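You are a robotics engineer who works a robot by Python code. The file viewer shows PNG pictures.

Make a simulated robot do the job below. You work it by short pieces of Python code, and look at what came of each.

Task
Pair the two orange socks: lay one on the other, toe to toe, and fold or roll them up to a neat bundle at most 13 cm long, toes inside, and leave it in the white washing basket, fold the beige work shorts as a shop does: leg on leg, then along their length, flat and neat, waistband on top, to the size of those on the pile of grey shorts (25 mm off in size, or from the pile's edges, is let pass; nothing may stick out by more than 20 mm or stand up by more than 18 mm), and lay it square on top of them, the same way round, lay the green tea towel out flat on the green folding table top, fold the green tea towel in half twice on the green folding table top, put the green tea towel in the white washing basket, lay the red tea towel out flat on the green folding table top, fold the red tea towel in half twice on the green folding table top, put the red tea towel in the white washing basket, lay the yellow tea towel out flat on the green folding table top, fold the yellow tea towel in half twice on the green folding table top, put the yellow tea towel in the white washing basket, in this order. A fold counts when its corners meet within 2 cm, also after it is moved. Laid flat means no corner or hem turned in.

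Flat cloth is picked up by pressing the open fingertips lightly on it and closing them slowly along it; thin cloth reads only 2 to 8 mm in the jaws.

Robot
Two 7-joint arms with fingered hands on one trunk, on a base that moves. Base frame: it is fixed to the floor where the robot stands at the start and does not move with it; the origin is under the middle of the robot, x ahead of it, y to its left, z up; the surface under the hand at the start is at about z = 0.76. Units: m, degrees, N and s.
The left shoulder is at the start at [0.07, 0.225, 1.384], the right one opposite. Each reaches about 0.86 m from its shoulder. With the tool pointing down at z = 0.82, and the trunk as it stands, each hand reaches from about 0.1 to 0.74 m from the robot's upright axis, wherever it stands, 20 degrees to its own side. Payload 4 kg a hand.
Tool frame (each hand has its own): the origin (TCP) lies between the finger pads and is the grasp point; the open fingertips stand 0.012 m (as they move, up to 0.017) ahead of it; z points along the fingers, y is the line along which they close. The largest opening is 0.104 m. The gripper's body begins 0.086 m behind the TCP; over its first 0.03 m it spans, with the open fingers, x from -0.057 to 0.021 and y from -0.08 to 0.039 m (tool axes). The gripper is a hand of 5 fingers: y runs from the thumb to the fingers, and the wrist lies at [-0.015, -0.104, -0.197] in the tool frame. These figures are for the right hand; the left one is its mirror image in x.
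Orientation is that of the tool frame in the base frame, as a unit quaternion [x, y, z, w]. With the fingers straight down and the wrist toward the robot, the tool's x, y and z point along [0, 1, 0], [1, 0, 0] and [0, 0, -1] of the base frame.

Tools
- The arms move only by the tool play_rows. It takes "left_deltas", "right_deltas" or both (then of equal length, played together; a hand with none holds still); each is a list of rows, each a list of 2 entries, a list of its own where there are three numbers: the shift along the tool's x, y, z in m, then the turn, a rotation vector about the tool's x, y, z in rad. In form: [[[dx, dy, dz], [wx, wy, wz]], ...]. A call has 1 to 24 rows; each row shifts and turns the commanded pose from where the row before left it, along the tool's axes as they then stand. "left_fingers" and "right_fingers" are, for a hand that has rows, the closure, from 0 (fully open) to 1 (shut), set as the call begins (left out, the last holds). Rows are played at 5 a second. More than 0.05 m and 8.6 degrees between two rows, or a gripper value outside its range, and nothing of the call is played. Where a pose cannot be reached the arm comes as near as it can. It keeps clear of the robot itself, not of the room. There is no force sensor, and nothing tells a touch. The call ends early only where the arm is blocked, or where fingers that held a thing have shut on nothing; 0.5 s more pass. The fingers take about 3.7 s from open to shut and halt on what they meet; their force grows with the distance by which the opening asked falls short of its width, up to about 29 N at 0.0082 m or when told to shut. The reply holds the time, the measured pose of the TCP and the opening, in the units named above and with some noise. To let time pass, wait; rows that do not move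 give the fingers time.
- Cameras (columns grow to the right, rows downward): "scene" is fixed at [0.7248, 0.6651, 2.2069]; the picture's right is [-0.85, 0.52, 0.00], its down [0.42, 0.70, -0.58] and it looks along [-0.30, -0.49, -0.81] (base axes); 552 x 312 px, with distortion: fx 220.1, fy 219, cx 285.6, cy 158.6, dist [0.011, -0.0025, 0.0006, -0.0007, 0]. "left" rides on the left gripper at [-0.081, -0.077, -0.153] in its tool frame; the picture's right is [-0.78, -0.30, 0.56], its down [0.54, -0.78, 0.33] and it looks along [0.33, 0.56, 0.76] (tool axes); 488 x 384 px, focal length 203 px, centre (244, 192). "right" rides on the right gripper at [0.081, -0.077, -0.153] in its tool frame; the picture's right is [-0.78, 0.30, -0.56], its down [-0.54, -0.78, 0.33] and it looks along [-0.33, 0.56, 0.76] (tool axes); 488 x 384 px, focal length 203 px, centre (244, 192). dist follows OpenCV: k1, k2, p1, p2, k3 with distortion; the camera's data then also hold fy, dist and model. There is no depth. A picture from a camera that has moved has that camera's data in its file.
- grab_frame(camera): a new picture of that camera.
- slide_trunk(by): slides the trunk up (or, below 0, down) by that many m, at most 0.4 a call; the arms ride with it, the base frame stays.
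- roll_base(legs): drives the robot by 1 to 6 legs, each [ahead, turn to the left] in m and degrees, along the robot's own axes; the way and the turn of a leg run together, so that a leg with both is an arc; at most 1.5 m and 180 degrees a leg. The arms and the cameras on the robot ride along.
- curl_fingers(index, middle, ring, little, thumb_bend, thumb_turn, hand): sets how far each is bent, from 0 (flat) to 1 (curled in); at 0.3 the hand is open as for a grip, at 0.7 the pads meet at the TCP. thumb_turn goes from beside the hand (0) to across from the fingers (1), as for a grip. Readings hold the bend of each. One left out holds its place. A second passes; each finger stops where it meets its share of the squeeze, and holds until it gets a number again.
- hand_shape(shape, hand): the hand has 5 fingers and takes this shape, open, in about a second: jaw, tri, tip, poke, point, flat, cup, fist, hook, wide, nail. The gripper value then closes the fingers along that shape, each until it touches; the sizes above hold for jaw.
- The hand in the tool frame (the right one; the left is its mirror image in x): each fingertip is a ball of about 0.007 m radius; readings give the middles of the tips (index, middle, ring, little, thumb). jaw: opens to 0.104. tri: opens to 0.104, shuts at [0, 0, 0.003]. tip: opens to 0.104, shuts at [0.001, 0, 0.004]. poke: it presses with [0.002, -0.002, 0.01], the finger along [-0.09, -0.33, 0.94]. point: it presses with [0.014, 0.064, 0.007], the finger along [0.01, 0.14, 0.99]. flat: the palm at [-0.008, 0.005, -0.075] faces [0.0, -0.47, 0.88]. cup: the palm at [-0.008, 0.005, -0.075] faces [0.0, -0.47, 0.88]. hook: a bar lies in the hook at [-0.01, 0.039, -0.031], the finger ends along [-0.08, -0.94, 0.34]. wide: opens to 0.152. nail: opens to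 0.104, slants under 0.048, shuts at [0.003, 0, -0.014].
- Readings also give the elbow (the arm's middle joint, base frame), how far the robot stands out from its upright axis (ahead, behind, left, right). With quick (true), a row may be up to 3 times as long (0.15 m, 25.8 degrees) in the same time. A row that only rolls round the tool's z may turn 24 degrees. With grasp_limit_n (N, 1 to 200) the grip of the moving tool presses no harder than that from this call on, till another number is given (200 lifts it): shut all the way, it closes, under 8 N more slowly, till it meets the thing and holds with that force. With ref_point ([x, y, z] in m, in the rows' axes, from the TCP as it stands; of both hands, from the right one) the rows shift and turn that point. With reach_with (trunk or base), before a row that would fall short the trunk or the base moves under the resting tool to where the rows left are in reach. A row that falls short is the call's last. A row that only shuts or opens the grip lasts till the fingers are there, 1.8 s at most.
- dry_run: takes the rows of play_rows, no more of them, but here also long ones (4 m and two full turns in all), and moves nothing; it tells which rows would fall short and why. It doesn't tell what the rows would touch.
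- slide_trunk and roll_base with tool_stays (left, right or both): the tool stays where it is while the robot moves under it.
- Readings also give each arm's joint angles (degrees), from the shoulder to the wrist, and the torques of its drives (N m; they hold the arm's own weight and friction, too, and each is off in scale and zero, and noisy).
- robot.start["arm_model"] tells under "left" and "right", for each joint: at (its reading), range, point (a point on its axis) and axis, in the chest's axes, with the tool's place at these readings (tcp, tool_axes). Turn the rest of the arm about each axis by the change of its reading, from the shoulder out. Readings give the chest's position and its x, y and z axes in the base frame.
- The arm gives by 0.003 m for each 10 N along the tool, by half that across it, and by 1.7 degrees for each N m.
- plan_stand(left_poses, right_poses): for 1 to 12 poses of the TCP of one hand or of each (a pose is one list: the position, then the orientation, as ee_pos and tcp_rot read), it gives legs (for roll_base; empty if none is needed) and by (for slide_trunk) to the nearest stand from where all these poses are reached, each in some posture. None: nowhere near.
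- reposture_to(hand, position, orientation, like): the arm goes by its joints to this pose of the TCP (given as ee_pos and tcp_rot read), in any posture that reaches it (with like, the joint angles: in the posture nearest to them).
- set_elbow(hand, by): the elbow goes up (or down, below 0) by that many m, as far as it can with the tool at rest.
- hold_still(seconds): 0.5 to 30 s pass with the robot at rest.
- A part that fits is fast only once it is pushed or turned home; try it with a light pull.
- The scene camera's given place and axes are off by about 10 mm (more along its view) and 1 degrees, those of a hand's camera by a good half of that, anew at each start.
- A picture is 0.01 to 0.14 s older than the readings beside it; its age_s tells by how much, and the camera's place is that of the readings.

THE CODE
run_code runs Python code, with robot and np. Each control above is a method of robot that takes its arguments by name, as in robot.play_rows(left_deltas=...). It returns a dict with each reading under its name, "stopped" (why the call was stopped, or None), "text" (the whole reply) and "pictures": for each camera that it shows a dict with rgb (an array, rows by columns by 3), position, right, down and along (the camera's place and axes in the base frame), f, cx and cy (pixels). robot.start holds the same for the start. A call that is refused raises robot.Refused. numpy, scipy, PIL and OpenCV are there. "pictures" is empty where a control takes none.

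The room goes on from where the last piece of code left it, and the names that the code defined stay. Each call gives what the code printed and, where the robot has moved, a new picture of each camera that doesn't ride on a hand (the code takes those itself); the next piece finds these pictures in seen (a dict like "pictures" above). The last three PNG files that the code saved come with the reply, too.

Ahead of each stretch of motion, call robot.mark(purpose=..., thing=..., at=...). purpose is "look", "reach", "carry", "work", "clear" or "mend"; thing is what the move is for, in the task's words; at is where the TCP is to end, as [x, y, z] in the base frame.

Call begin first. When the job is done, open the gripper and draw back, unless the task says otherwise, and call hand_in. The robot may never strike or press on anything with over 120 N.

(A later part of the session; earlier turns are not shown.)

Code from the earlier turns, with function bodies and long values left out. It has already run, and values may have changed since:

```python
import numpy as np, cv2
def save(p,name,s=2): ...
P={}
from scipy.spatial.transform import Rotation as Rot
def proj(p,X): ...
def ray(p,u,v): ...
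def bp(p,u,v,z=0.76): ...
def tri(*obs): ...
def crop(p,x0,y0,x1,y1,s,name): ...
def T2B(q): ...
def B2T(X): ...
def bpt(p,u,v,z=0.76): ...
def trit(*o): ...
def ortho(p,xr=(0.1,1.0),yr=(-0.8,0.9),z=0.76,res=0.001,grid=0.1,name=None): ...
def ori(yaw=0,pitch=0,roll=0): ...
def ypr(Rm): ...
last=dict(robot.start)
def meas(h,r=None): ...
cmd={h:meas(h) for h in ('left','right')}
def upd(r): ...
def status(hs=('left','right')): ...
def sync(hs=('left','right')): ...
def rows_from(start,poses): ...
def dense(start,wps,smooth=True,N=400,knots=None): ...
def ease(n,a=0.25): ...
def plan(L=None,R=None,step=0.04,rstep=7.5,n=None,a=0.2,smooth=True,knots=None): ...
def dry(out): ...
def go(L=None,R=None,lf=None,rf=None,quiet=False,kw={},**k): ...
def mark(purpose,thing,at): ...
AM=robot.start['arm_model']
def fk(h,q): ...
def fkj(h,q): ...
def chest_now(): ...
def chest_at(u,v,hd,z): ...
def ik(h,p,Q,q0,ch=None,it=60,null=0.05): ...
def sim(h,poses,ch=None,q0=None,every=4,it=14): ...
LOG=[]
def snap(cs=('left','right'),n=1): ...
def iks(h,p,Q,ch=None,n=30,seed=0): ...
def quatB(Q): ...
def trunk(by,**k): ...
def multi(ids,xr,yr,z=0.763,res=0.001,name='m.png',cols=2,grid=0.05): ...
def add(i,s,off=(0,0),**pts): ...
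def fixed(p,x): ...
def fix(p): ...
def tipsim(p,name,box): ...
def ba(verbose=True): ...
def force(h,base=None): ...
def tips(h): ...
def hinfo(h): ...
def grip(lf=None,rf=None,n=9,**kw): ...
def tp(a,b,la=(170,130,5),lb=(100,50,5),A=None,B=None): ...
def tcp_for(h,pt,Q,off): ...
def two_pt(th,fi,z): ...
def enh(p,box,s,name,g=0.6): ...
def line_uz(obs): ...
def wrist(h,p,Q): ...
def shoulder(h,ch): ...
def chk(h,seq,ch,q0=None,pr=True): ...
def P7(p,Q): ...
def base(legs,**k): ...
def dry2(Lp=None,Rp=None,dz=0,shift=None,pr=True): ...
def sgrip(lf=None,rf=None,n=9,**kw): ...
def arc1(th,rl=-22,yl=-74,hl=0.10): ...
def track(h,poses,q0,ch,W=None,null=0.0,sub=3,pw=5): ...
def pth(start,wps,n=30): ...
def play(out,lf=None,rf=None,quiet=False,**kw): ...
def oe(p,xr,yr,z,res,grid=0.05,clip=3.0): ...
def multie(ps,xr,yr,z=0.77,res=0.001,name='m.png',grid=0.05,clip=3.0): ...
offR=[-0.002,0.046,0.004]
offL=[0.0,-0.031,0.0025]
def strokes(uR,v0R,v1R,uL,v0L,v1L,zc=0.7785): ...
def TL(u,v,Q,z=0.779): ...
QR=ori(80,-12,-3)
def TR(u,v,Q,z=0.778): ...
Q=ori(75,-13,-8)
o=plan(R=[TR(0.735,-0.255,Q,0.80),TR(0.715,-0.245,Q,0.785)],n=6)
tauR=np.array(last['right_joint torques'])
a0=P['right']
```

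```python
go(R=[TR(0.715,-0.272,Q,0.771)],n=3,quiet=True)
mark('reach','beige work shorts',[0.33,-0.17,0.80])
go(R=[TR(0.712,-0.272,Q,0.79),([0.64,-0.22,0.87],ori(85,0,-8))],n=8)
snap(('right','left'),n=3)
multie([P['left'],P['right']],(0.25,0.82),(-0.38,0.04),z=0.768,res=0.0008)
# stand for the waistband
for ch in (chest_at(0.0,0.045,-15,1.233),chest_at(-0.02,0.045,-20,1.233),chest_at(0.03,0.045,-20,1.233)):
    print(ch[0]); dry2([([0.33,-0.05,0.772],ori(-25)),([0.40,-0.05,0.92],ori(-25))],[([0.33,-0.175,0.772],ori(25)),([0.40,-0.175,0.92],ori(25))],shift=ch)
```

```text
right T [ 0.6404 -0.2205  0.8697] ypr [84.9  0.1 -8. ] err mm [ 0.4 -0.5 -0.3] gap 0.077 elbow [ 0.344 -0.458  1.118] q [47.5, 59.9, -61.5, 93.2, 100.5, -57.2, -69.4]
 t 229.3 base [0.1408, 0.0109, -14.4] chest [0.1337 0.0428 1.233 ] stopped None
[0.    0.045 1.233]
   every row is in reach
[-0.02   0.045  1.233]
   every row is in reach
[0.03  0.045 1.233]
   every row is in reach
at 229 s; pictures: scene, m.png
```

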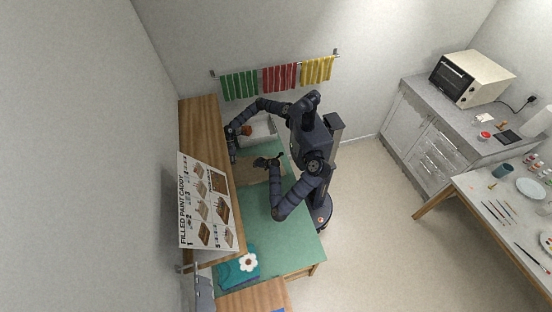

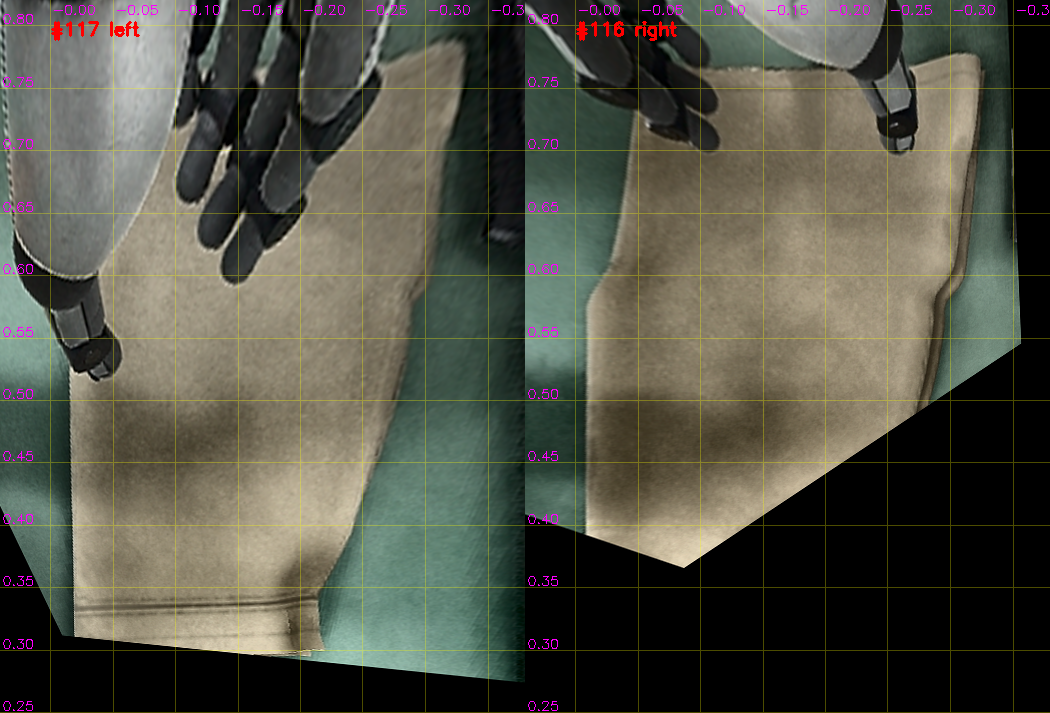

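```python
def oriw(yaw,tilt):
    "hand with this yaw, then tilted about the table's v axis (fingers toward the wall for tilt>0)"
    return Rot.from_euler('y',-tilt,degrees=True).as_matrix()@ori(yaw)
def carry_path(yl=-25,yr=0,tilt=70):
    Lw=[([0.60,-0.045,0.772],oriw(yl,0)),([0.69,-0.05,0.93],oriw(yl,35)),([0.79,-0.10,1.06],oriw(yl,tilt)),([0.84,-0.39,1.055],oriw(yl-15,tilt)),([0.74,-0.39,0.92],oriw(yl-10,40)),([0.645,-0.39,0.81],oriw(yl-5,10))]
    Rw=[([0.60,-0.25,0.772],oriw(yr,0)),([0.69,-0.255,0.93],oriw(yr,35)),([0.79,-0.305,1.06],oriw(yr,tilt)),([0.84,-0.595,1.055],oriw(yr-15,tilt)),([0.74,-0.595,0.92],oriw(yr-15,40)),([0.645,-0.595,0.81],oriw(yr-15,10))]
    return Lw,Rw
def carry_path(yl=-25,yr=0,tilt=70):
    Lw=[([0.60,-0.045,0.772],ori(yl,0)),([0.69,-0.05,0.93],ori(yl,35)),([0.79,-0.10,1.06],ori(yl,tilt)),([0.84,-0.39,1.055],ori(yl-15,tilt)),([0.74,-0.39,0.92],ori(yl-15,40)),([0.645,-0.39,0.81],ori(yl-15,10))]
    Rw=[([0.60,-0.25,0.772],ori(yr,0)),([0.69,-0.255,0.93],ori(yr,35)),([0.79,-0.305,1.06],ori(yr,tilt)),([0.84,-0.595,1.055],ori(yr-20,tilt)),([0.74,-0.595,0.92],ori(yr-20,40)),([0.645,-0.595,0.81],ori(yr-20,10))]
    return Lw,Rw
Lw,Rw=carry_path()
for ch in (chest_at(0.20,0.01,-22,1.15),chest_at(0.20,-0.03,-20,1.15),chest_at(0.16,-0.03,-20,1.12),chest_at(0.22,0.03,-15,1.13)):
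    print('base',ch[0],shoulder('left',ch).round(2),shoulder('right',ch).round(2))
    for h,W,q0 in (('left',Lw,[55,35,-90,110,20,-60,60]),('right',Rw,[45,50,-65,110,30,-60,60])):
        q,e,_=ik(h,W[0][0],W[0][1],q0,ch,null=0)
        ps=[]
        for i in range(len(W)-1): ps+=pth((np.array(W[i][0]),W[i][1]),[W[i+1]],10)
        T=track(h,ps,q,ch)
        for i in (0,9,19,29,39,49): print('   ',h[0],i,'e %.3f'%T[i][2],T[i][0].round(0),'elb',T[i][1][3].round(2),'wr',T[i][1][5].round(2))
```

```text
base [0.2  0.01 1.15] [0.35 0.19 1.15] [ 0.18 -0.22  1.15]
    l 0 e 0.000 [ 47.  42. -85. 133.  10. -89.  84.] elb [0.6  0.31 0.98] wr [0.51 0.02 0.98]
    l 9 e 0.000 [ 54.  49. -83. 141. -12. -88.  84.] elb [0.61 0.34 1.02] wr [0.52 0.05 1.03]
    l 19 e 0.000 [ 60.  45. -81. 125. -42. -75.  93.] elb [0.63 0.32 1.03] wr [0.6  0.01 1.03]
    l 29 e 0.000 [ 70.   2. -82.  67. -45. -48. 108.] elb [0.64 0.07 1.04] wr [ 0.68 -0.24  1.02]
    l 39 e 0.000 [ 66.   0. -85.  78. -10. -60.  83.] elb [0.62 0.06 1.02] wr [ 0.59 -0.25  1.  ]
    l 49 e 0.000 [ 62.  -9. -85.  70.  18. -68.  69.] elb [0.59 0.02 1.  ] wr [ 0.55 -0.29  0.99]
    r 0 e 0.000 [ 45.  42. -72. 119.  23. -67.  55.] elb [ 0.28 -0.49  0.97] wr [ 0.49 -0.27  0.98]
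    r 9 e 0.000 [ 46.  42. -64. 124.   1. -57.  62.] elb [ 0.28 -0.49  0.98] wr [ 0.49 -0.27  1.03]
    r 19 e 0.000 [ 39.  31. -45. 106. -37. -27.  80.] elb [ 0.3  -0.45  0.94] wr [ 0.57 -0.32  1.03]
    r 29 e 0.000 [ 45.  24. -16.  66. -58.  -2.  87.] elb [ 0.34 -0.43  0.95] wr [ 0.63 -0.53  1.02]
    r 39 e 0.000 [ 57.  58. -68.  85.  -2. -23.  80.] elb [ 0.23 -0.54  1.05] wr [ 0.54 -0.54  1.  ]
    r 49 e 0.000 [ 75.  63. -98.  85.  50. -27.  47.] elb [ 0.22 -0.55  1.1 ] wr [ 0.51 -0.56  0.99]
base [ 0.2  -0.03  1.15] [0.34 0.16 1.15] [ 0.19 -0.27  1.15]
    l 0 e 0.000 [ 46.  48. -86. 136.   9. -85.  83.] elb [0.58 0.32 0.99] wr [0.51 0.02 0.98]
    l 9 e 0.007 [ 52.  56. -82. 143. -13. -82.  85.] elb [0.58 0.35 1.03] wr [0.52 0.05 1.03]
    l 19 e 0.000 [ 57.  50. -78. 128. -43. -71.  94.] elb [0.61 0.32 1.03] wr [0.6  0.01 1.03]
    l 29 e 0.000 [ 68.   7. -80.  74. -46. -48. 105.] elb [0.64 0.07 1.03] wr [ 0.68 -0.24  1.02]
    l 39 e 0.000 [ 64.   5. -85.  86. -10. -61.  81.] elb [0.63 0.06 1.01] wr [ 0.59 -0.25  1.  ]
    l 49 e 0.000 [ 61.  -5. -85.  79.  17. -70.  69.] elb [0.6  0.02 0.99] wr [ 0.55 -0.29  0.99]
    r 0 e 0.000 [ 44.  39. -73. 121.  19. -73.  59.] elb [ 0.3  -0.51  0.96] wr [ 0.49 -0.27  0.98]
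    r 9 e 0.000 [ 47.  39. -67. 126.  -3. -64.  65.] elb [ 0.31 -0.52  0.97] wr [ 0.49 -0.27  1.03]
    r 19 e 0.000 [ 43.  33. -53. 109. -41. -36.  84.] elb [ 0.32 -0.49  0.95] wr [ 0.57 -0.32  1.03]
    r 29 e 0.000 [ 46.  36. -35.  76. -58. -18. 102.] elb [ 0.32 -0.51  0.97] wr [ 0.63 -0.53  1.02]
    r 39 e 0.000 [ 51.  59. -62.  93.  -3. -31.  79.] elb [ 0.23 -0.57  1.04] wr [ 0.54 -0.54  1.  ]
    r 49 e 0.000 [ 62.  66. -82.  93.  40. -36.  52.] elb [ 0.22 -0.59  1.08] wr [ 0.51 -0.56  0.99]
base [ 0.16 -0.03  1.12] [0.3  0.16 1.12] [ 0.15 -0.27  1.12]
    l 0 e 0.000 [ 53.  51. -82. 134.  19. -82.  79.] elb [0.55 0.32 0.99] wr [0.51 0.02 0.98]
    l 9 e 0.000 [ 58.  58. -77. 140.  -3. -76.  82.] elb [0.55 0.36 1.02] wr [0.52 0.05 1.03]
    l 19 e 0.000 [ 60.  50. -73. 123. -36. -64.  93.] elb [0.57 0.32 1.01] wr [0.6  0.01 1.03]
    l 29 e 0.000 [ 70.   6. -76.  68. -45. -40. 106.] elb [0.6  0.06 1.01] wr [ 0.68 -0.24  1.02]
    l 39 e 0.000 [ 69.   6. -83.  82.  -5. -56.  79.] elb [0.6  0.06 1.  ] wr [ 0.59 -0.25  1.  ]
    l 49 e 0.000 [ 67.  -3. -84.  76.  24. -68.  66.] elb [0.57 0.02 0.99] wr [ 0.55 -0.29  0.99]
    r 0 e 0.000 [ 50.  35. -71. 116.  26. -74.  56.] elb [ 0.3  -0.5   0.94] wr [ 0.49 -0.27  0.98]
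    r 9 e 0.000 [ 53.  35. -65. 120.   4. -64.  62.] elb [ 0.3  -0.51  0.96] wr [ 0.49 -0.27  1.03]
    r 19 e 0.000 [ 48.  28. -51. 102. -34. -34.  78.] elb [ 0.32 -0.48  0.93] wr [ 0.57 -0.32  1.03]
    r 29 e 0.000 [ 52.  28. -30.  67. -53. -13.  92.] elb [ 0.33 -0.49  0.95] wr [ 0.63 -0.53  1.02]
    r 39 e 0.000 [ 59.  54. -65.  87.   5. -31.  72.] elb [ 0.23 -0.57  1.02] wr [ 0.54 -0.54  1.  ]
    r 49 e 0.000 [ 68.  61. -83.  88.  47. -39.  46.] elb [ 0.21 -0.58  1.06] wr [ 0.51 -0.56  0.99]
base [0.22 0.03 1.13] [0.35 0.23 1.13] [ 0.23 -0.21  1.13]
    l 0 e 0.000 [ 51.  30. -86. 130.  13. -94.  81.] elb [0.61 0.31 0.94] wr [0.51 0.02 0.98]
    l 9 e 0.000 [ 60.  35. -85. 138.  -8. -92.  81.] elb [0.63 0.34 0.99] wr [0.52 0.05 1.03]
    l 19 e 0.000 [ 66.  32. -85. 121. -37. -77.  90.] elb [0.64 0.31 1.02] wr [0.6  0.01 1.03]
    l 29 e 0.000 [ 74. -11. -85.  56. -44. -46. 111.] elb [0.62 0.07 1.04] wr [ 0.68 -0.24  1.02]
    l 39 e 0.000 [ 68. -13. -87.  69.  -7. -57.  82.] elb [0.61 0.06 1.01] wr [ 0.59 -0.25  1.  ]
    l 49 e 0.009 [ 64. -22. -86.  59.  20. -65.  66.] elb [0.57 0.02 1.  ] wr [ 0.56 -0.29  0.98]
    r 0 e 0.000 [ 42.  58. -68. 129.  24. -66.  60.] elb [ 0.29 -0.5   0.99] wr [ 0.49 -0.27  0.98]
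    r 9 e 0.000 [ 43.  59. -59. 134.   3. -58.  68.] elb [ 0.29 -0.5   1.  ] wr [ 0.49 -0.27  1.03]
    r 19 e 0.000 [ 37.  49. -43. 116. -36. -33.  88.] elb [ 0.31 -0.48  0.96] wr [ 0.57 -0.32  1.03]
    r 29 e 0.000 [ 40.  46. -23.  77. -55. -11. 103.] elb [ 0.33 -0.47  0.96] wr [ 0.63 -0.53  1.02]
    r 39 e 0.000 [ 48.  73. -60.  92.  -2. -22.  85.] elb [ 0.24 -0.53  1.06] wr [ 0.54 -0.54  1.  ]
    r 49 e 0.000 [ 64.  79. -85.  91.  55. -28.  40.] elb [ 0.22 -0.53  1.09] wr [ 0.51 -0.56  0.99]
at 229 s; pictures: none, as the robot has not moved
```

```python
status()
```

```text
left T [ 0.4588 -0.0599  0.9012] ypr [-55.4   9.8   0.1] err mm [-1.2  0.1  1.2] gap 0.0468 elbow [0.453 0.363 1.038] q [52.0, 20.2, -91.2, 127.2, 16.5, -69.0, 52.7]
right T [ 0.6404 -0.2205  0.8697] ypr [84.9  0.1 -8. ] err mm [ 0.4 -0.5 -0.3] gap 0.077 elbow [ 0.344 -0.458  1.118] q [47.5, 59.9, -61.5, 93.2, 100.5, -57.2, -69.4]
 t 229.3 base [0.1408, 0.0109, -14.4] chest [0.1337 0.0428 1.233 ] stopped None
at 229 s; pictures: none, as the robot has not moved
```

```python
snap(('left','right','scene'),2)
print(P.keys())
save(P['left'],'l.png',2); save(P['right'],'r.png',2); save(P['scene'],'s.png',2)
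```

```text
dict_keys(['scene', 'left', 'right'])
at 229 s; pictures: l.png, r.png, s.png
```

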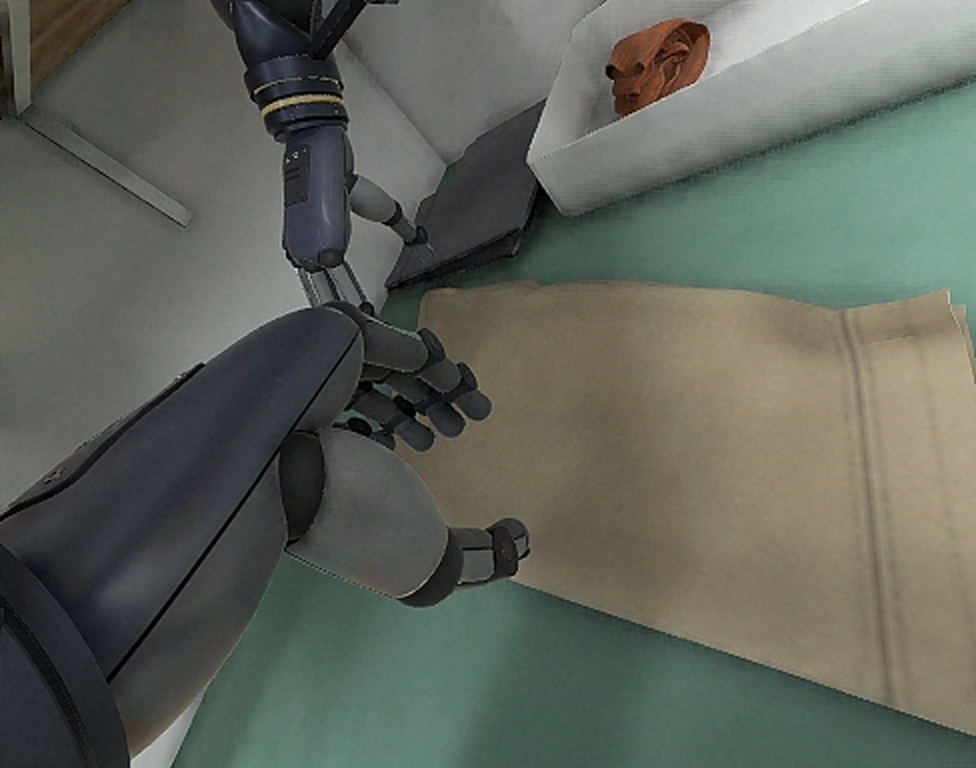

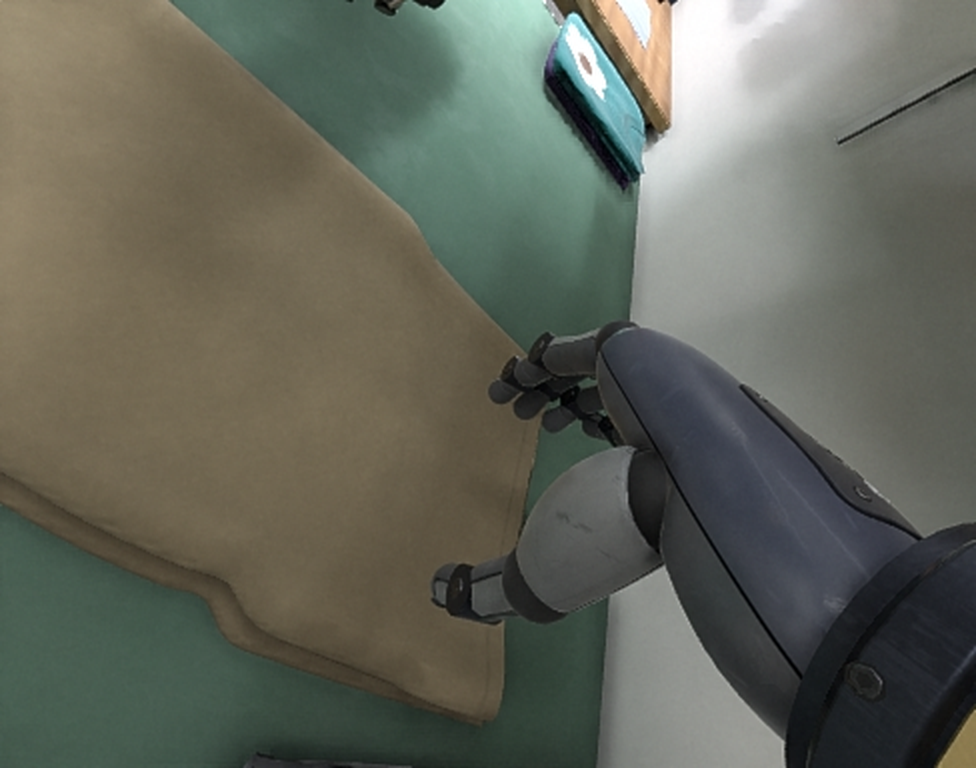

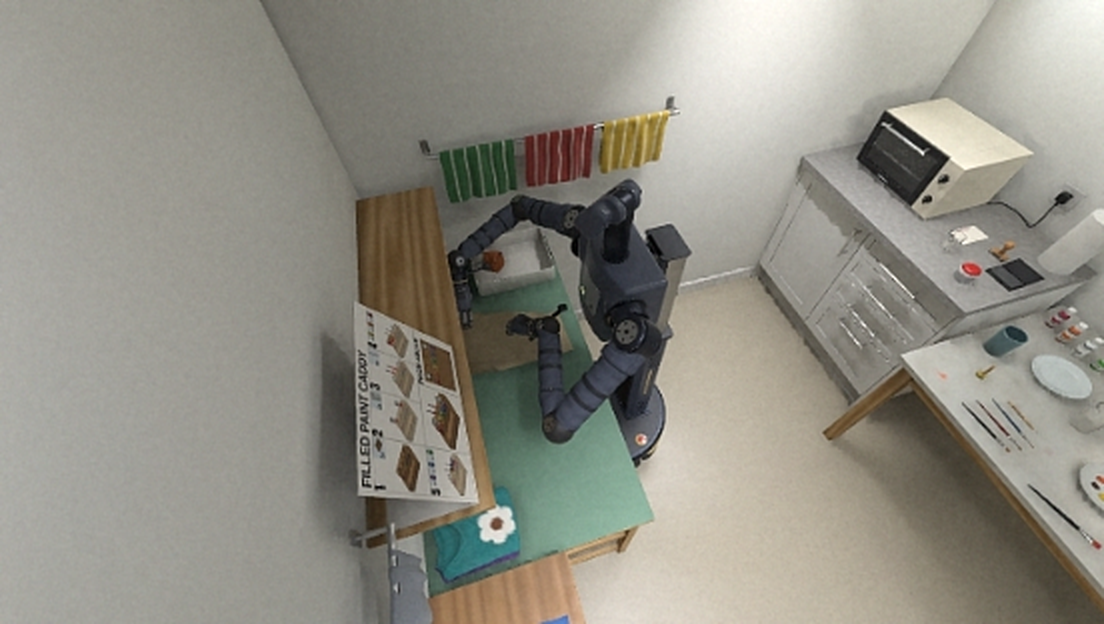

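```python
multie([P['left'],P['right']],(0.24,0.92),(-0.70,0.08),z=0.766,res=0.001,name='m.png')
print(len(LOG))
# which logged pictures see the grey pile best
c=T2B(np.array([0.75,-0.5,0.785]))
cand=[]
for p in LOG:
    if p['cam']=='scene': continue
    uv=proj(p,c[None])[0]
    if np.all(np.isfinite(uv)) and 20<uv[0]<468 and 20<uv[1]<364:
        d=np.linalg.norm(np.array(p['position'])-c); cand.append((round(d,2),p['id'],p['cam'],B2T(p['position']).round(2).tolist()))
print(sorted(cand)[:14])
```

```text
121
[(np.float64(0.34), 79, 'right', [0.45, -0.45, 0.94]), (np.float64(0.4), 78, 'right', [0.47, -0.38, 1.04]), (np.float64(0.42), 107, 'left', [0.45, -0.22, 0.89]), (np.float64(0.46), 80, 'right', [0.44, -0.34, 1.08]), (np.float64(0.53), 77, 'right', [0.48, -0.15, 1.08]), (np.float64(0.58), 104, 'left', [0.31, -0.13, 0.91]), (np.float64(0.65), 96, 'left', [0.27, -0.1, 0.96]), (np.float64(0.65), 99, 'left', [0.27, -0.1, 0.96]), (np.float64(0.65), 101, 'left', [0.27, -0.1, 0.96]), (np.float64(0.67), 109, 'left', [0.34, -0.03, 1.03]), (np.float64(0.67), 111, 'left', [0.34, -0.03, 1.03]), (np.float64(0.67), 115, 'left', [0.34, -0.03, 1.03]), (np.float64(0.67), 117, 'left', [0.34, -0.03, 1.03]), (np.float64(0.67), 118, 'left', [0.34, -0.03, 1.03])]
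at 229 s; pictures: m.png
```

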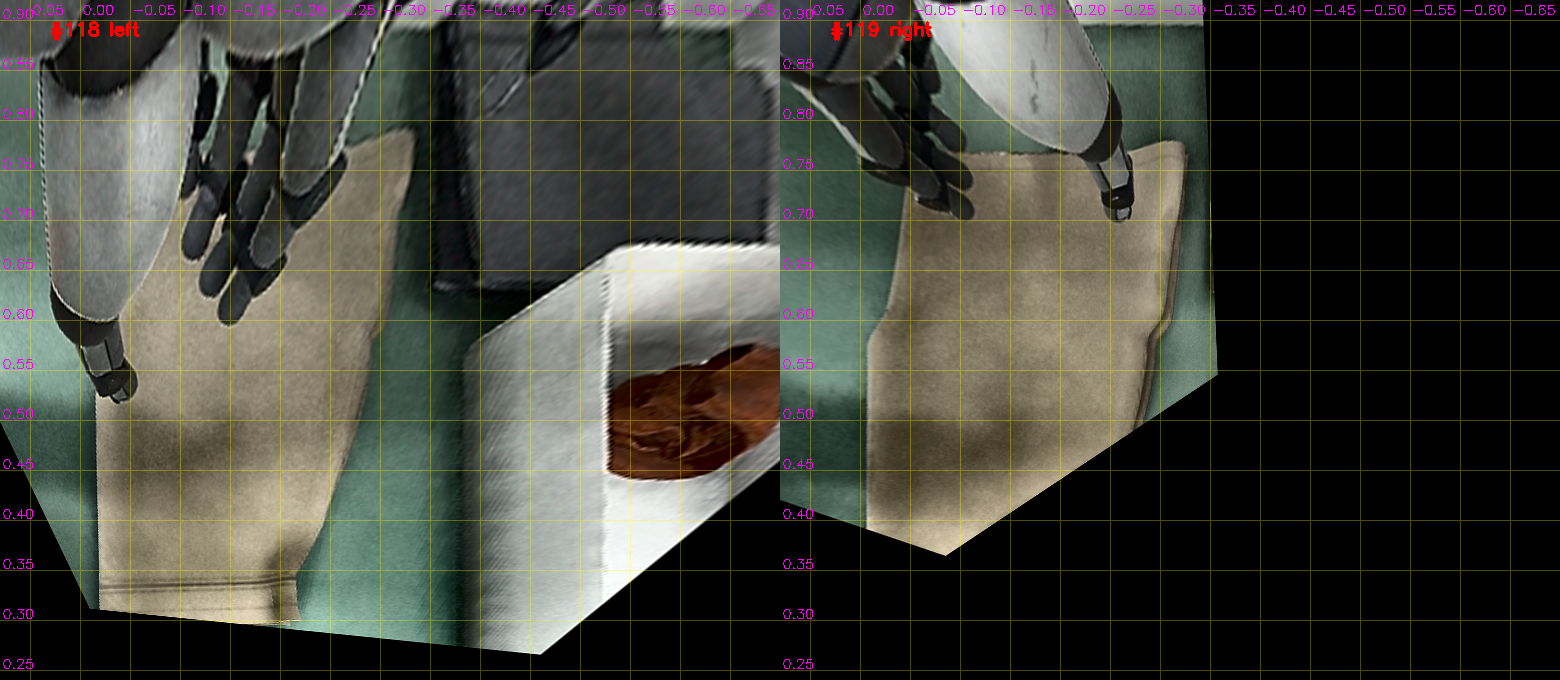

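```python
multie([LOG[79],LOG[78],LOG[80]],(0.56,0.92),(-0.70,-0.30),z=0.785,res=0.0008,name='m.png')
enh(LOG[79],(0,0,488,384),2,'a.png'); enh(LOG[78],(0,0,488,384),2,'b.png')
```

```text
at 229 s; pictures: m.png, a.png, b.png
```

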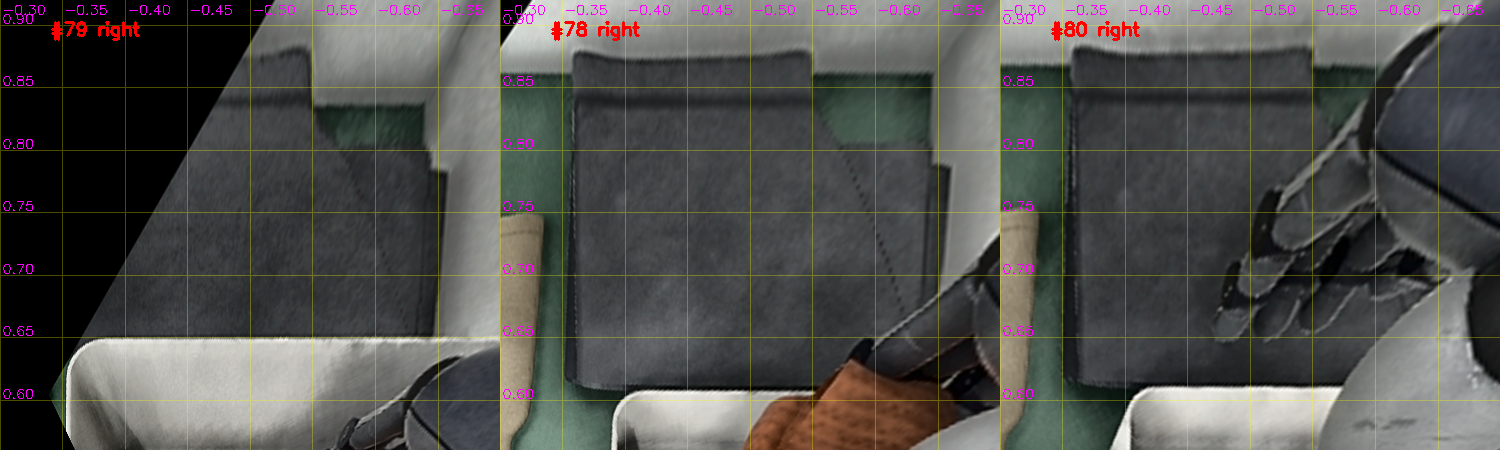

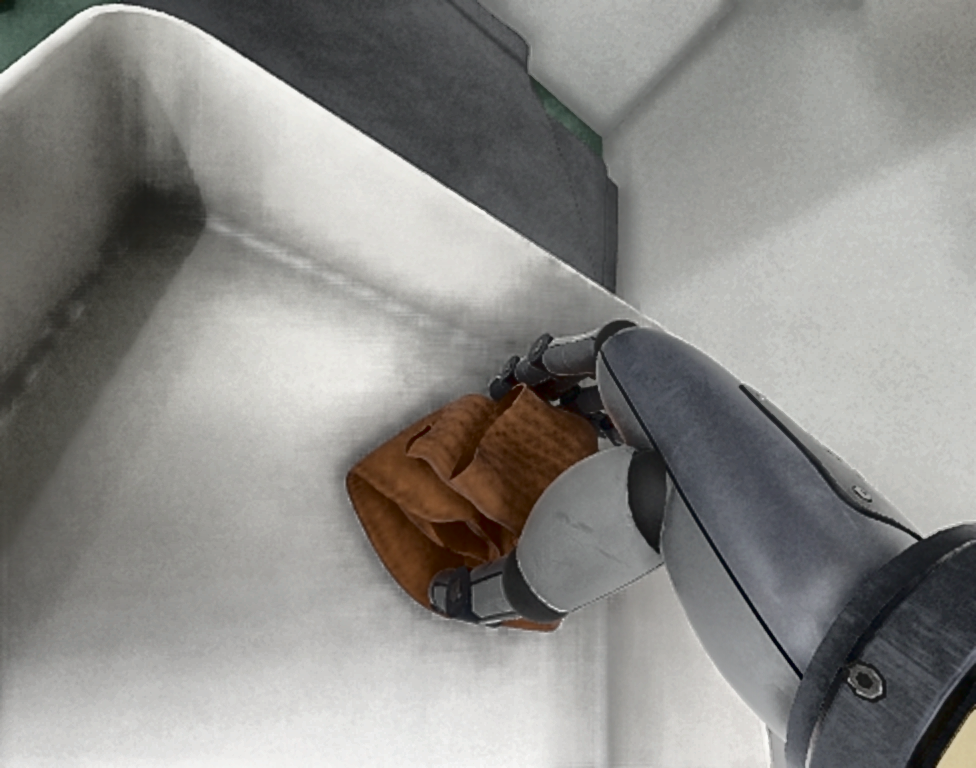

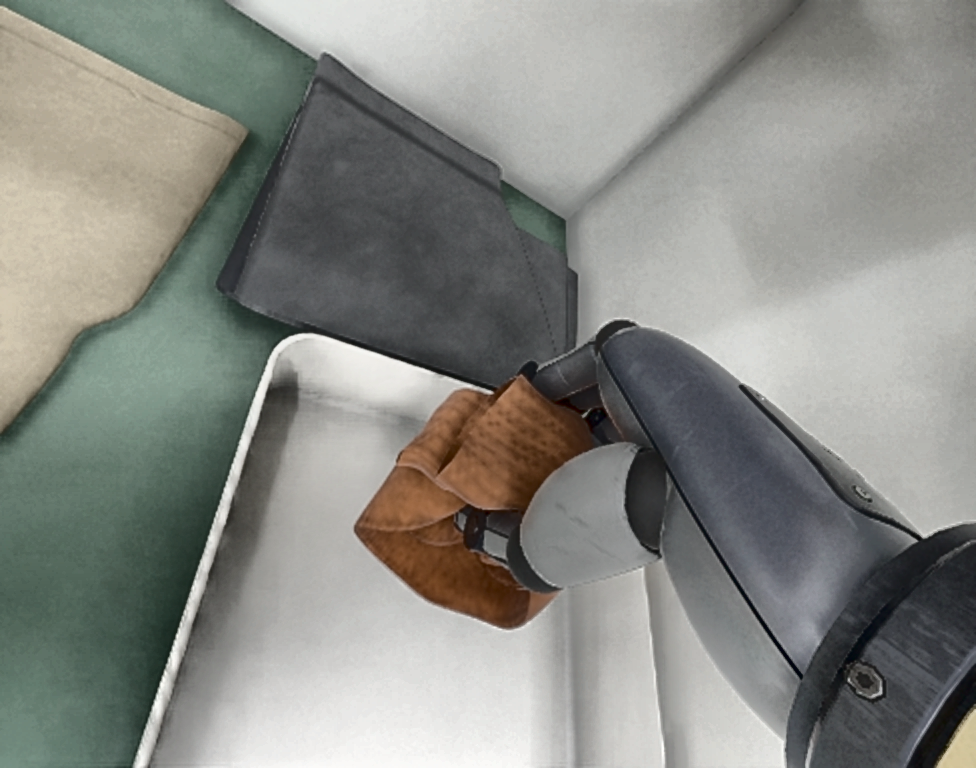

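```python
for bu in (0.0,0.03):
  for z in (1.233,):
    ch=chest_at(bu,0.045,0,z); c0,_=chest_now(); d=np.array([bu-c0[0],0,z-c0[2]])
    sL=(cmd['left'][0]+d,cmd['left'][1]); sR=(cmd['right'][0]+d,cmd['right'][1])
    for yl,yr in ((-25,25),(-15,15),(0,0)):
        Lp=pth(sL,[([0.33,-0.05,0.80],ori(yl)),([0.33,-0.05,0.771],ori(yl)),([0.46,-0.05,0.94],ori(yl))],20)
        Rp=pth(sR,[([0.33,-0.175,0.80],ori(yr)),([0.33,-0.175,0.771],ori(yr)),([0.46,-0.175,0.94],ori(yr))],20)
        print(bu,z,yl,yr); dry2(Lp,Rp,shift=ch)
        for h,pp in (('left',Lp),('right',Rp)):
            o=track(h,pp,last[h+'_joint angles'],ch)
            print('    ',h,'maxerr %.3f'%max(x[2] for x in o),'q',o[12][0].round(0),'elbow vmin',min(x[1][3][1] for x in o).round(3),o[12][1][3].round(2),o[-1][1][3].round(2))
print(AM['left']['range'],AM['right']['range'])
```

```text
0.0 1.233 -25 25
   every row is in reach
     left maxerr 0.000 q [ 38.  12. -93. 107.   2. -80.  72.] elbow vmin 0.307 [0.27 0.32 0.97] [0.35 0.31 1.06]
     right maxerr 0.000 q [  8.  68. -61. 127.   5. -43.  56.] elbow vmin -0.498 [ 0.1  -0.48  1.09] [ 0.18 -0.47  1.13]
0.0 1.233 -15 15
   every row is in reach
     left maxerr 0.000 q [ 35.   9. -92. 106.  -2. -88.  80.] elbow vmin 0.286 [0.26 0.3  0.96] [0.34 0.29 1.04]
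     right maxerr 0.000 q [  7.  66. -60. 131.  -0. -53.  66.] elbow vmin -0.497 [ 0.1  -0.47  1.09] [ 0.18 -0.47  1.11]
0.0 1.233 0 0
   every row is in reach
     left maxerr 0.000 q [ 31.   4. -90. 102.  -6. -98.  89.] elbow vmin 0.253 [0.24 0.27 0.95] [0.33 0.25 1.02]
     right maxerr 0.000 q [  7.  64. -60. 136.  -2. -67.  76.] elbow vmin -0.496 [ 0.1  -0.47  1.07] [ 0.19 -0.45  1.08]
0.03 1.233 -25 25
   every row is in reach
     left maxerr 0.000 q [ 36.  11. -95. 110.  -1. -84.  74.] elbow vmin 0.304 [0.29 0.32 0.97] [0.37 0.3  1.05]
     right maxerr 0.000 q [  5.  70. -63. 130.  -3. -43.  62.] elbow vmin -0.502 [ 0.12 -0.48  1.1 ] [ 0.19 -0.48  1.14]
0.03 1.233 -15 15
   every row is in reach
     left maxerr 0.000 q [ 32.   9. -94. 108.  -5. -91.  81.] elbow vmin 0.283 [0.28 0.3  0.95] [0.36 0.28 1.03]
     right maxerr 0.000 q [  4.  68. -63. 134.  -7. -53.  71.] elbow vmin -0.501 [ 0.12 -0.48  1.1 ] [ 0.19 -0.48  1.12]
0.03 1.233 0 0
   every row is in reach
     left maxerr 0.000 q [  28.    4.  -92.  105.   -9. -101.   91.] elbow vmin 0.249 [0.25 0.27 0.94] [0.34 0.25 1.01]
     right maxerr 0.000 q [  3.  66. -62. 139.  -8. -68.  80.] elbow vmin -0.5 [ 0.12 -0.47  1.08] [ 0.21 -0.46  1.09]
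[[-66.0, 170.0], [-23.0, 147.0], [-147.0, 147.0], [2.0, 144.0], [-164.0, 164.0], [-115.0, 115.0], [-172.0, 172.0]] [[-66.0, 170.0], [-23.0, 147.0], [-147.0, 147.0], [2.0, 144.0], [-164.0, 164.0], [-115.0, 115.0], [-172.0, 172.0]]
at 229 s; pictures: scene
```

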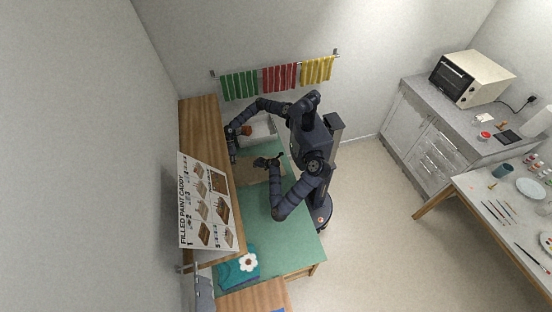

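```python
mark('reach','beige work shorts',[0.33,-0.16,0.84])
base([[-0.11,0]])
o=plan(L=[([0.335,-0.03,0.86],ori(-25))],R=[([0.335,-0.165,0.85],ori(25))])
if dry(o) or True:
    play(o,lf=0.25,rf=0.25)
snap(('left','right'),2)
save(P['left'],'l.png',2); save(P['right'],'r.png',2)
multie([P['left'],P['right']],(0.24,0.60),(-0.33,0.05),z=0.766,res=0.0006,name='m.png')
```

```text
left T [ 0.3468 -0.0601  0.9017] ypr [-55.4   9.9   0.1] err mm [0. 0. 0.] gap 0.0468 elbow [0.342 0.363 1.038] q [52.0, 20.2, -91.2, 127.2, 16.5, -69.0, 52.7]
right T [ 0.5283 -0.2209  0.8701] ypr [84.9  0.2 -8. ] err mm [0. 0. 0.] gap 0.077 elbow [ 0.233 -0.459  1.118] q [47.5, 59.8, -61.5, 93.1, 100.6, -57.2, -69.4]
 t 230.9 base [0.0354, 0.0334, -14.3] chest [0.0214 0.043  1.233 ] stopped None
base T [0.0261 0.0411] 0.0
every row is in reach
left fingertips at the last pose, as now bent (base frame): [[0.338, -0.136, 0.856], [0.349, -0.123, 0.856], [0.36, -0.11, 0.86], [0.37, -0.1, 0.872], [0.293, -0.092, 0.857]]
right fingertips at the last pose, as now bent (base frame): [[0.329, -0.228, 0.846], [0.332, -0.245, 0.846], [0.335, -0.262, 0.85], [0.34, -0.276, 0.864], [0.239, -0.251, 0.847]]
left T [ 0.3355 -0.0301  0.8592] ypr [-25.1  -0.1  -0.2] err mm [ 0.5 -0.1 -0.8] gap 0.0788 elbow [0.307 0.325 0.988] q [41.0, 13.4, -89.8, 124.1, 6.7, -95.7, 71.9]
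right T [ 0.3367 -0.1648  0.8503] ypr [24.9  0.2 -0.1] err mm [1.7 0.2 0.3] gap 0.077 elbow [ 0.123 -0.495  1.131] q [11.4, 74.2, -59.3, 142.3, 10.4, -52.7, 57.1]
 t 233.5 base [0.0354, 0.0334, -14.3] chest [0.0228 0.0433 1.2331] stopped None
at 234 s; pictures: scene, l.png, r.png, m.png
```

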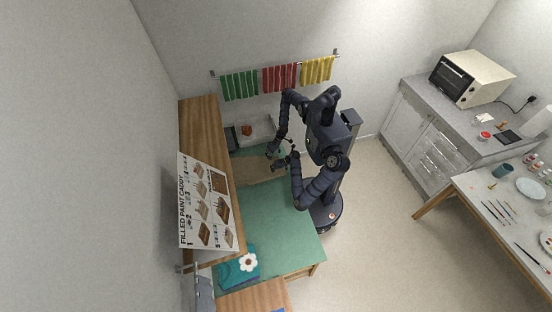

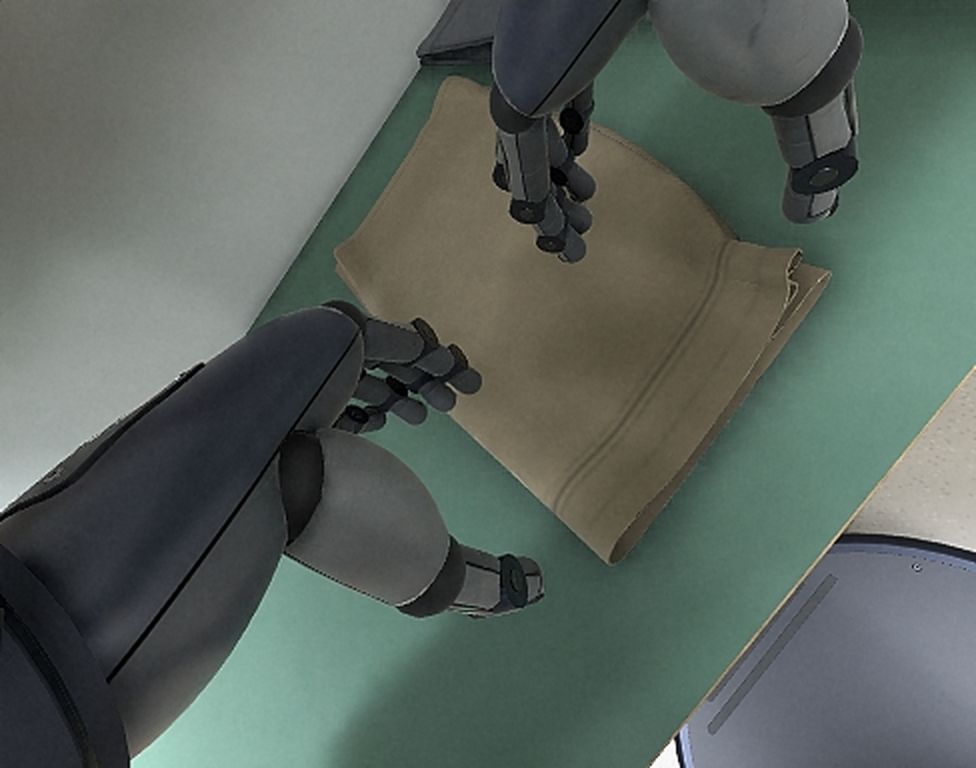

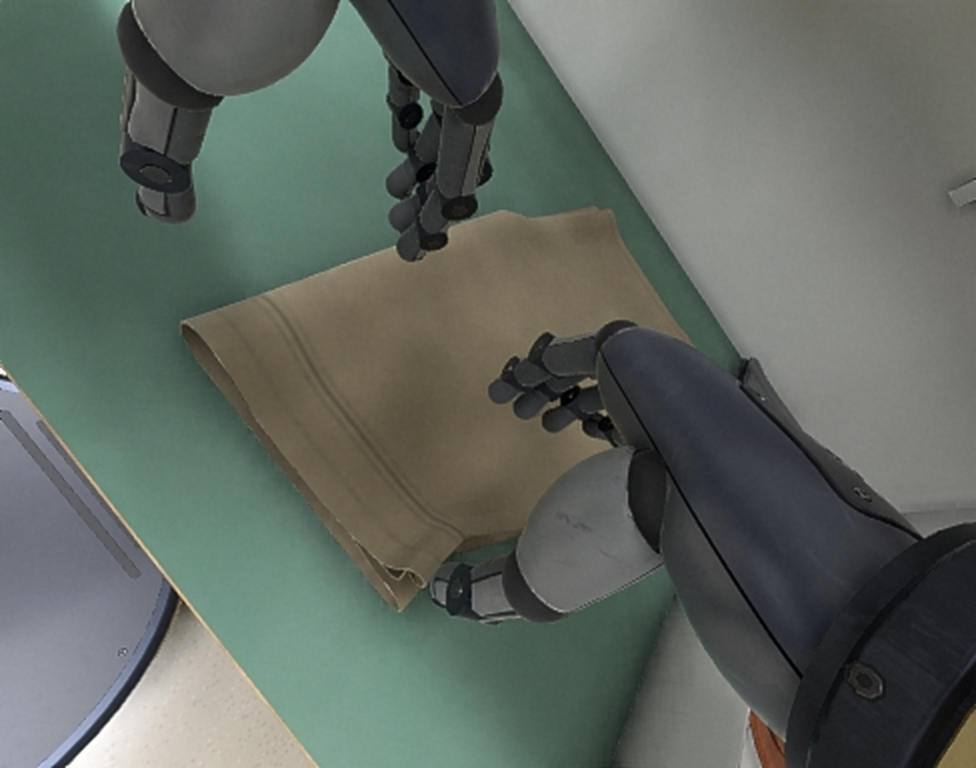

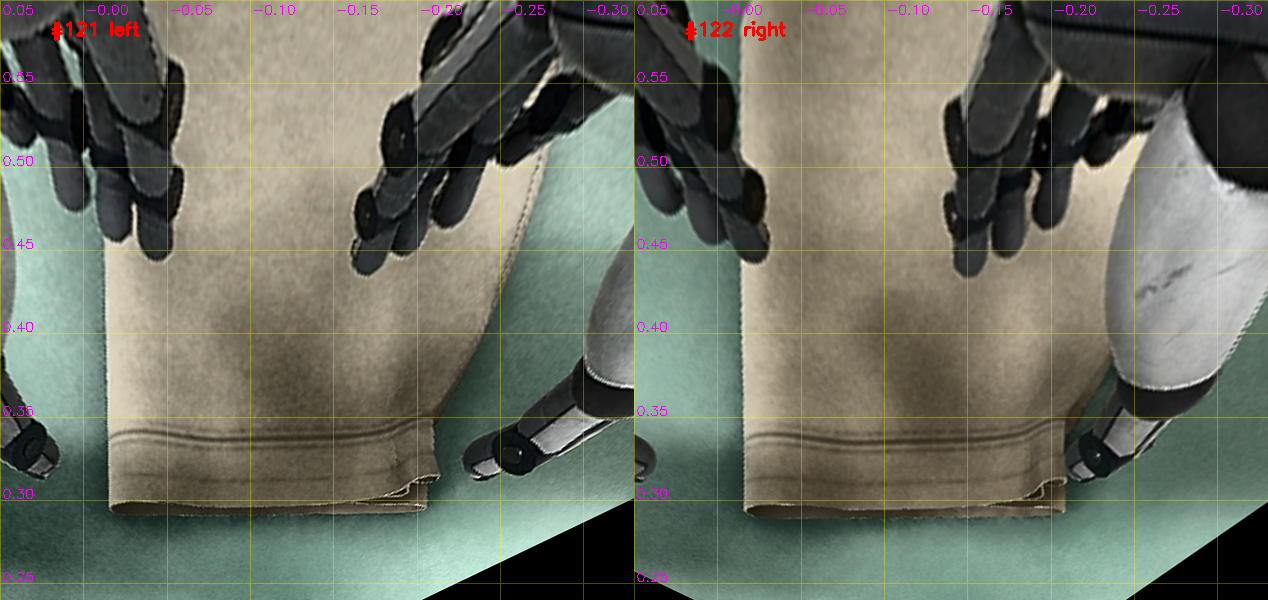

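```python
snap(('left','right'),5)
enh(P['left'],(355,105,425,175),12,'a.png'); enh(P['right'],(165,250,235,320),12,'b.png')
```

```text
at 234 s; pictures: a.png, b.png
```

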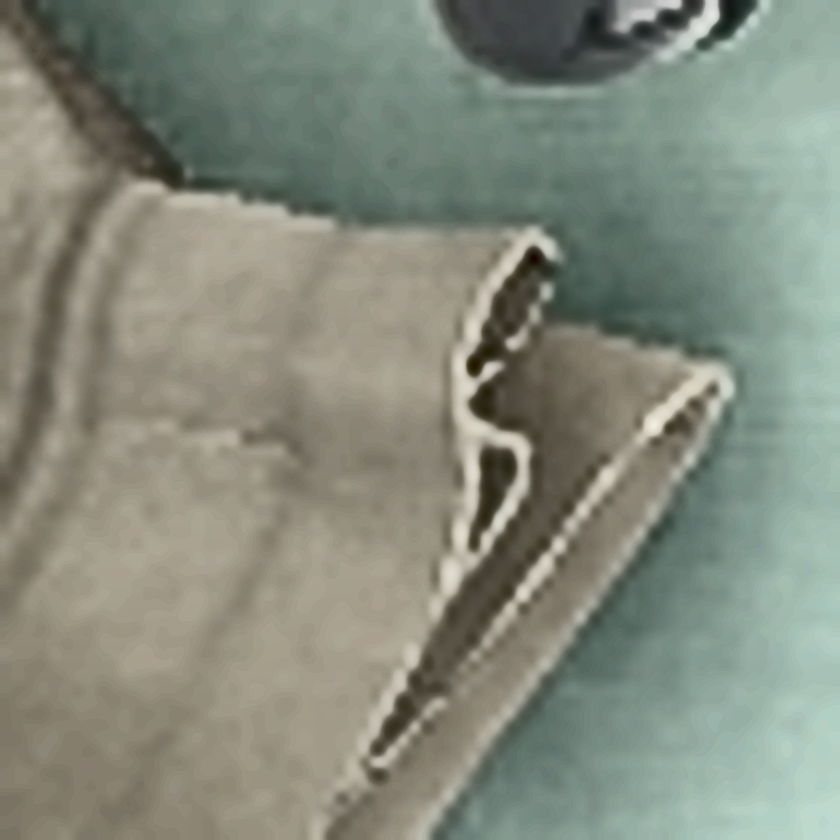

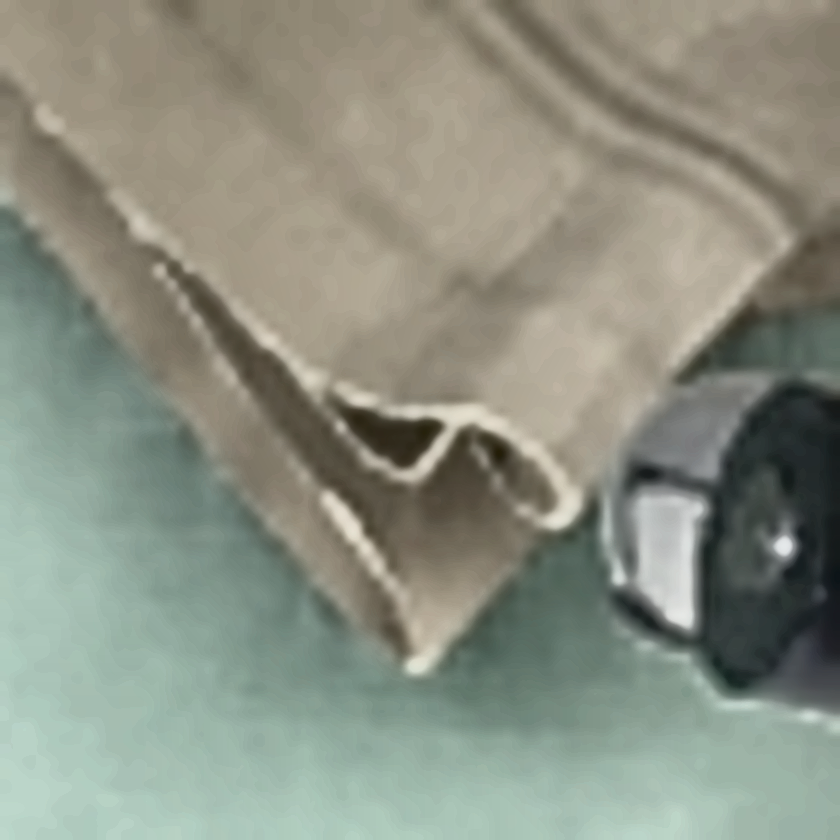

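```python
l,r=P['left'],P['right']
print('top corner',trit((l,400,125),(r,212.5,292.9)))
print('low corner',trit((l,415.4,136.7),(r,200,305.4)))
print('apex',trit((l,393.8,137.5),(r,203.75,284.8)))
print('valley',trit((l,355+522/12,105+445/12),(r,165+405/12,250+475/12)))
print('left end',trit((l,305.5,280.5),(r,91,162)))
enh(P['left'],(280,215,370,300),10,'a.png'); enh(P['right'],(80,140,170,240),9,'b.png')
print(offL,offR)
hinfo('right');hinfo('left')
```

```text
top corner (array([ 0.3078, -0.2028,  0.7828]), [0.0009, 0.0009])
low corner (array([ 0.2984, -0.2139,  0.7494]), [0.0006, 0.0006])
apex (array([ 0.3066, -0.1907,  0.7791]), [0.0008, 0.0008])
valley (array([ 0.304 , -0.1948,  0.7648]), [0.0012, 0.0012])
left end (array([ 0.2938, -0.0185,  0.7694]), [0.0009, 0.0009])
[0.0, -0.031, 0.0025] [-0.002, 0.046, 0.004]
right tips tool [[0.0056, 0.0459, 0.0041], [-0.0118, 0.0459, 0.0039], [-0.0286, 0.0457, 0.0], [-0.0426, 0.0481, -0.0133], [-0.0003, -0.047, 0.0036]] bend [0.4, 0.4, 0.4, 0.4, 0.41, 0.99] 
   tip bottom z [0.8394 0.8396 0.8435 0.8569 0.8395] tau [4.0, 6.53, 3.13, 7.73, -0.62, 0.74, 0.04]
left tips tool [[-0.0059, 0.0453, 0.004], [0.0116, 0.0456, 0.0037], [0.028, 0.0464, 0.0], [0.0429, 0.0469, -0.0145], [-0.0005, -0.0471, 0.0032]] bend [0.4, 0.4, 0.4, 0.4, 0.39, 0.99] 
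   tip bottom z [0.8481 0.8484 0.852  0.8665 0.8491] tau [10.63, -2.02, 4.63, 5.33, -0.61, 0.28, 0.03]
at 234 s; pictures: a.png, b.png
```

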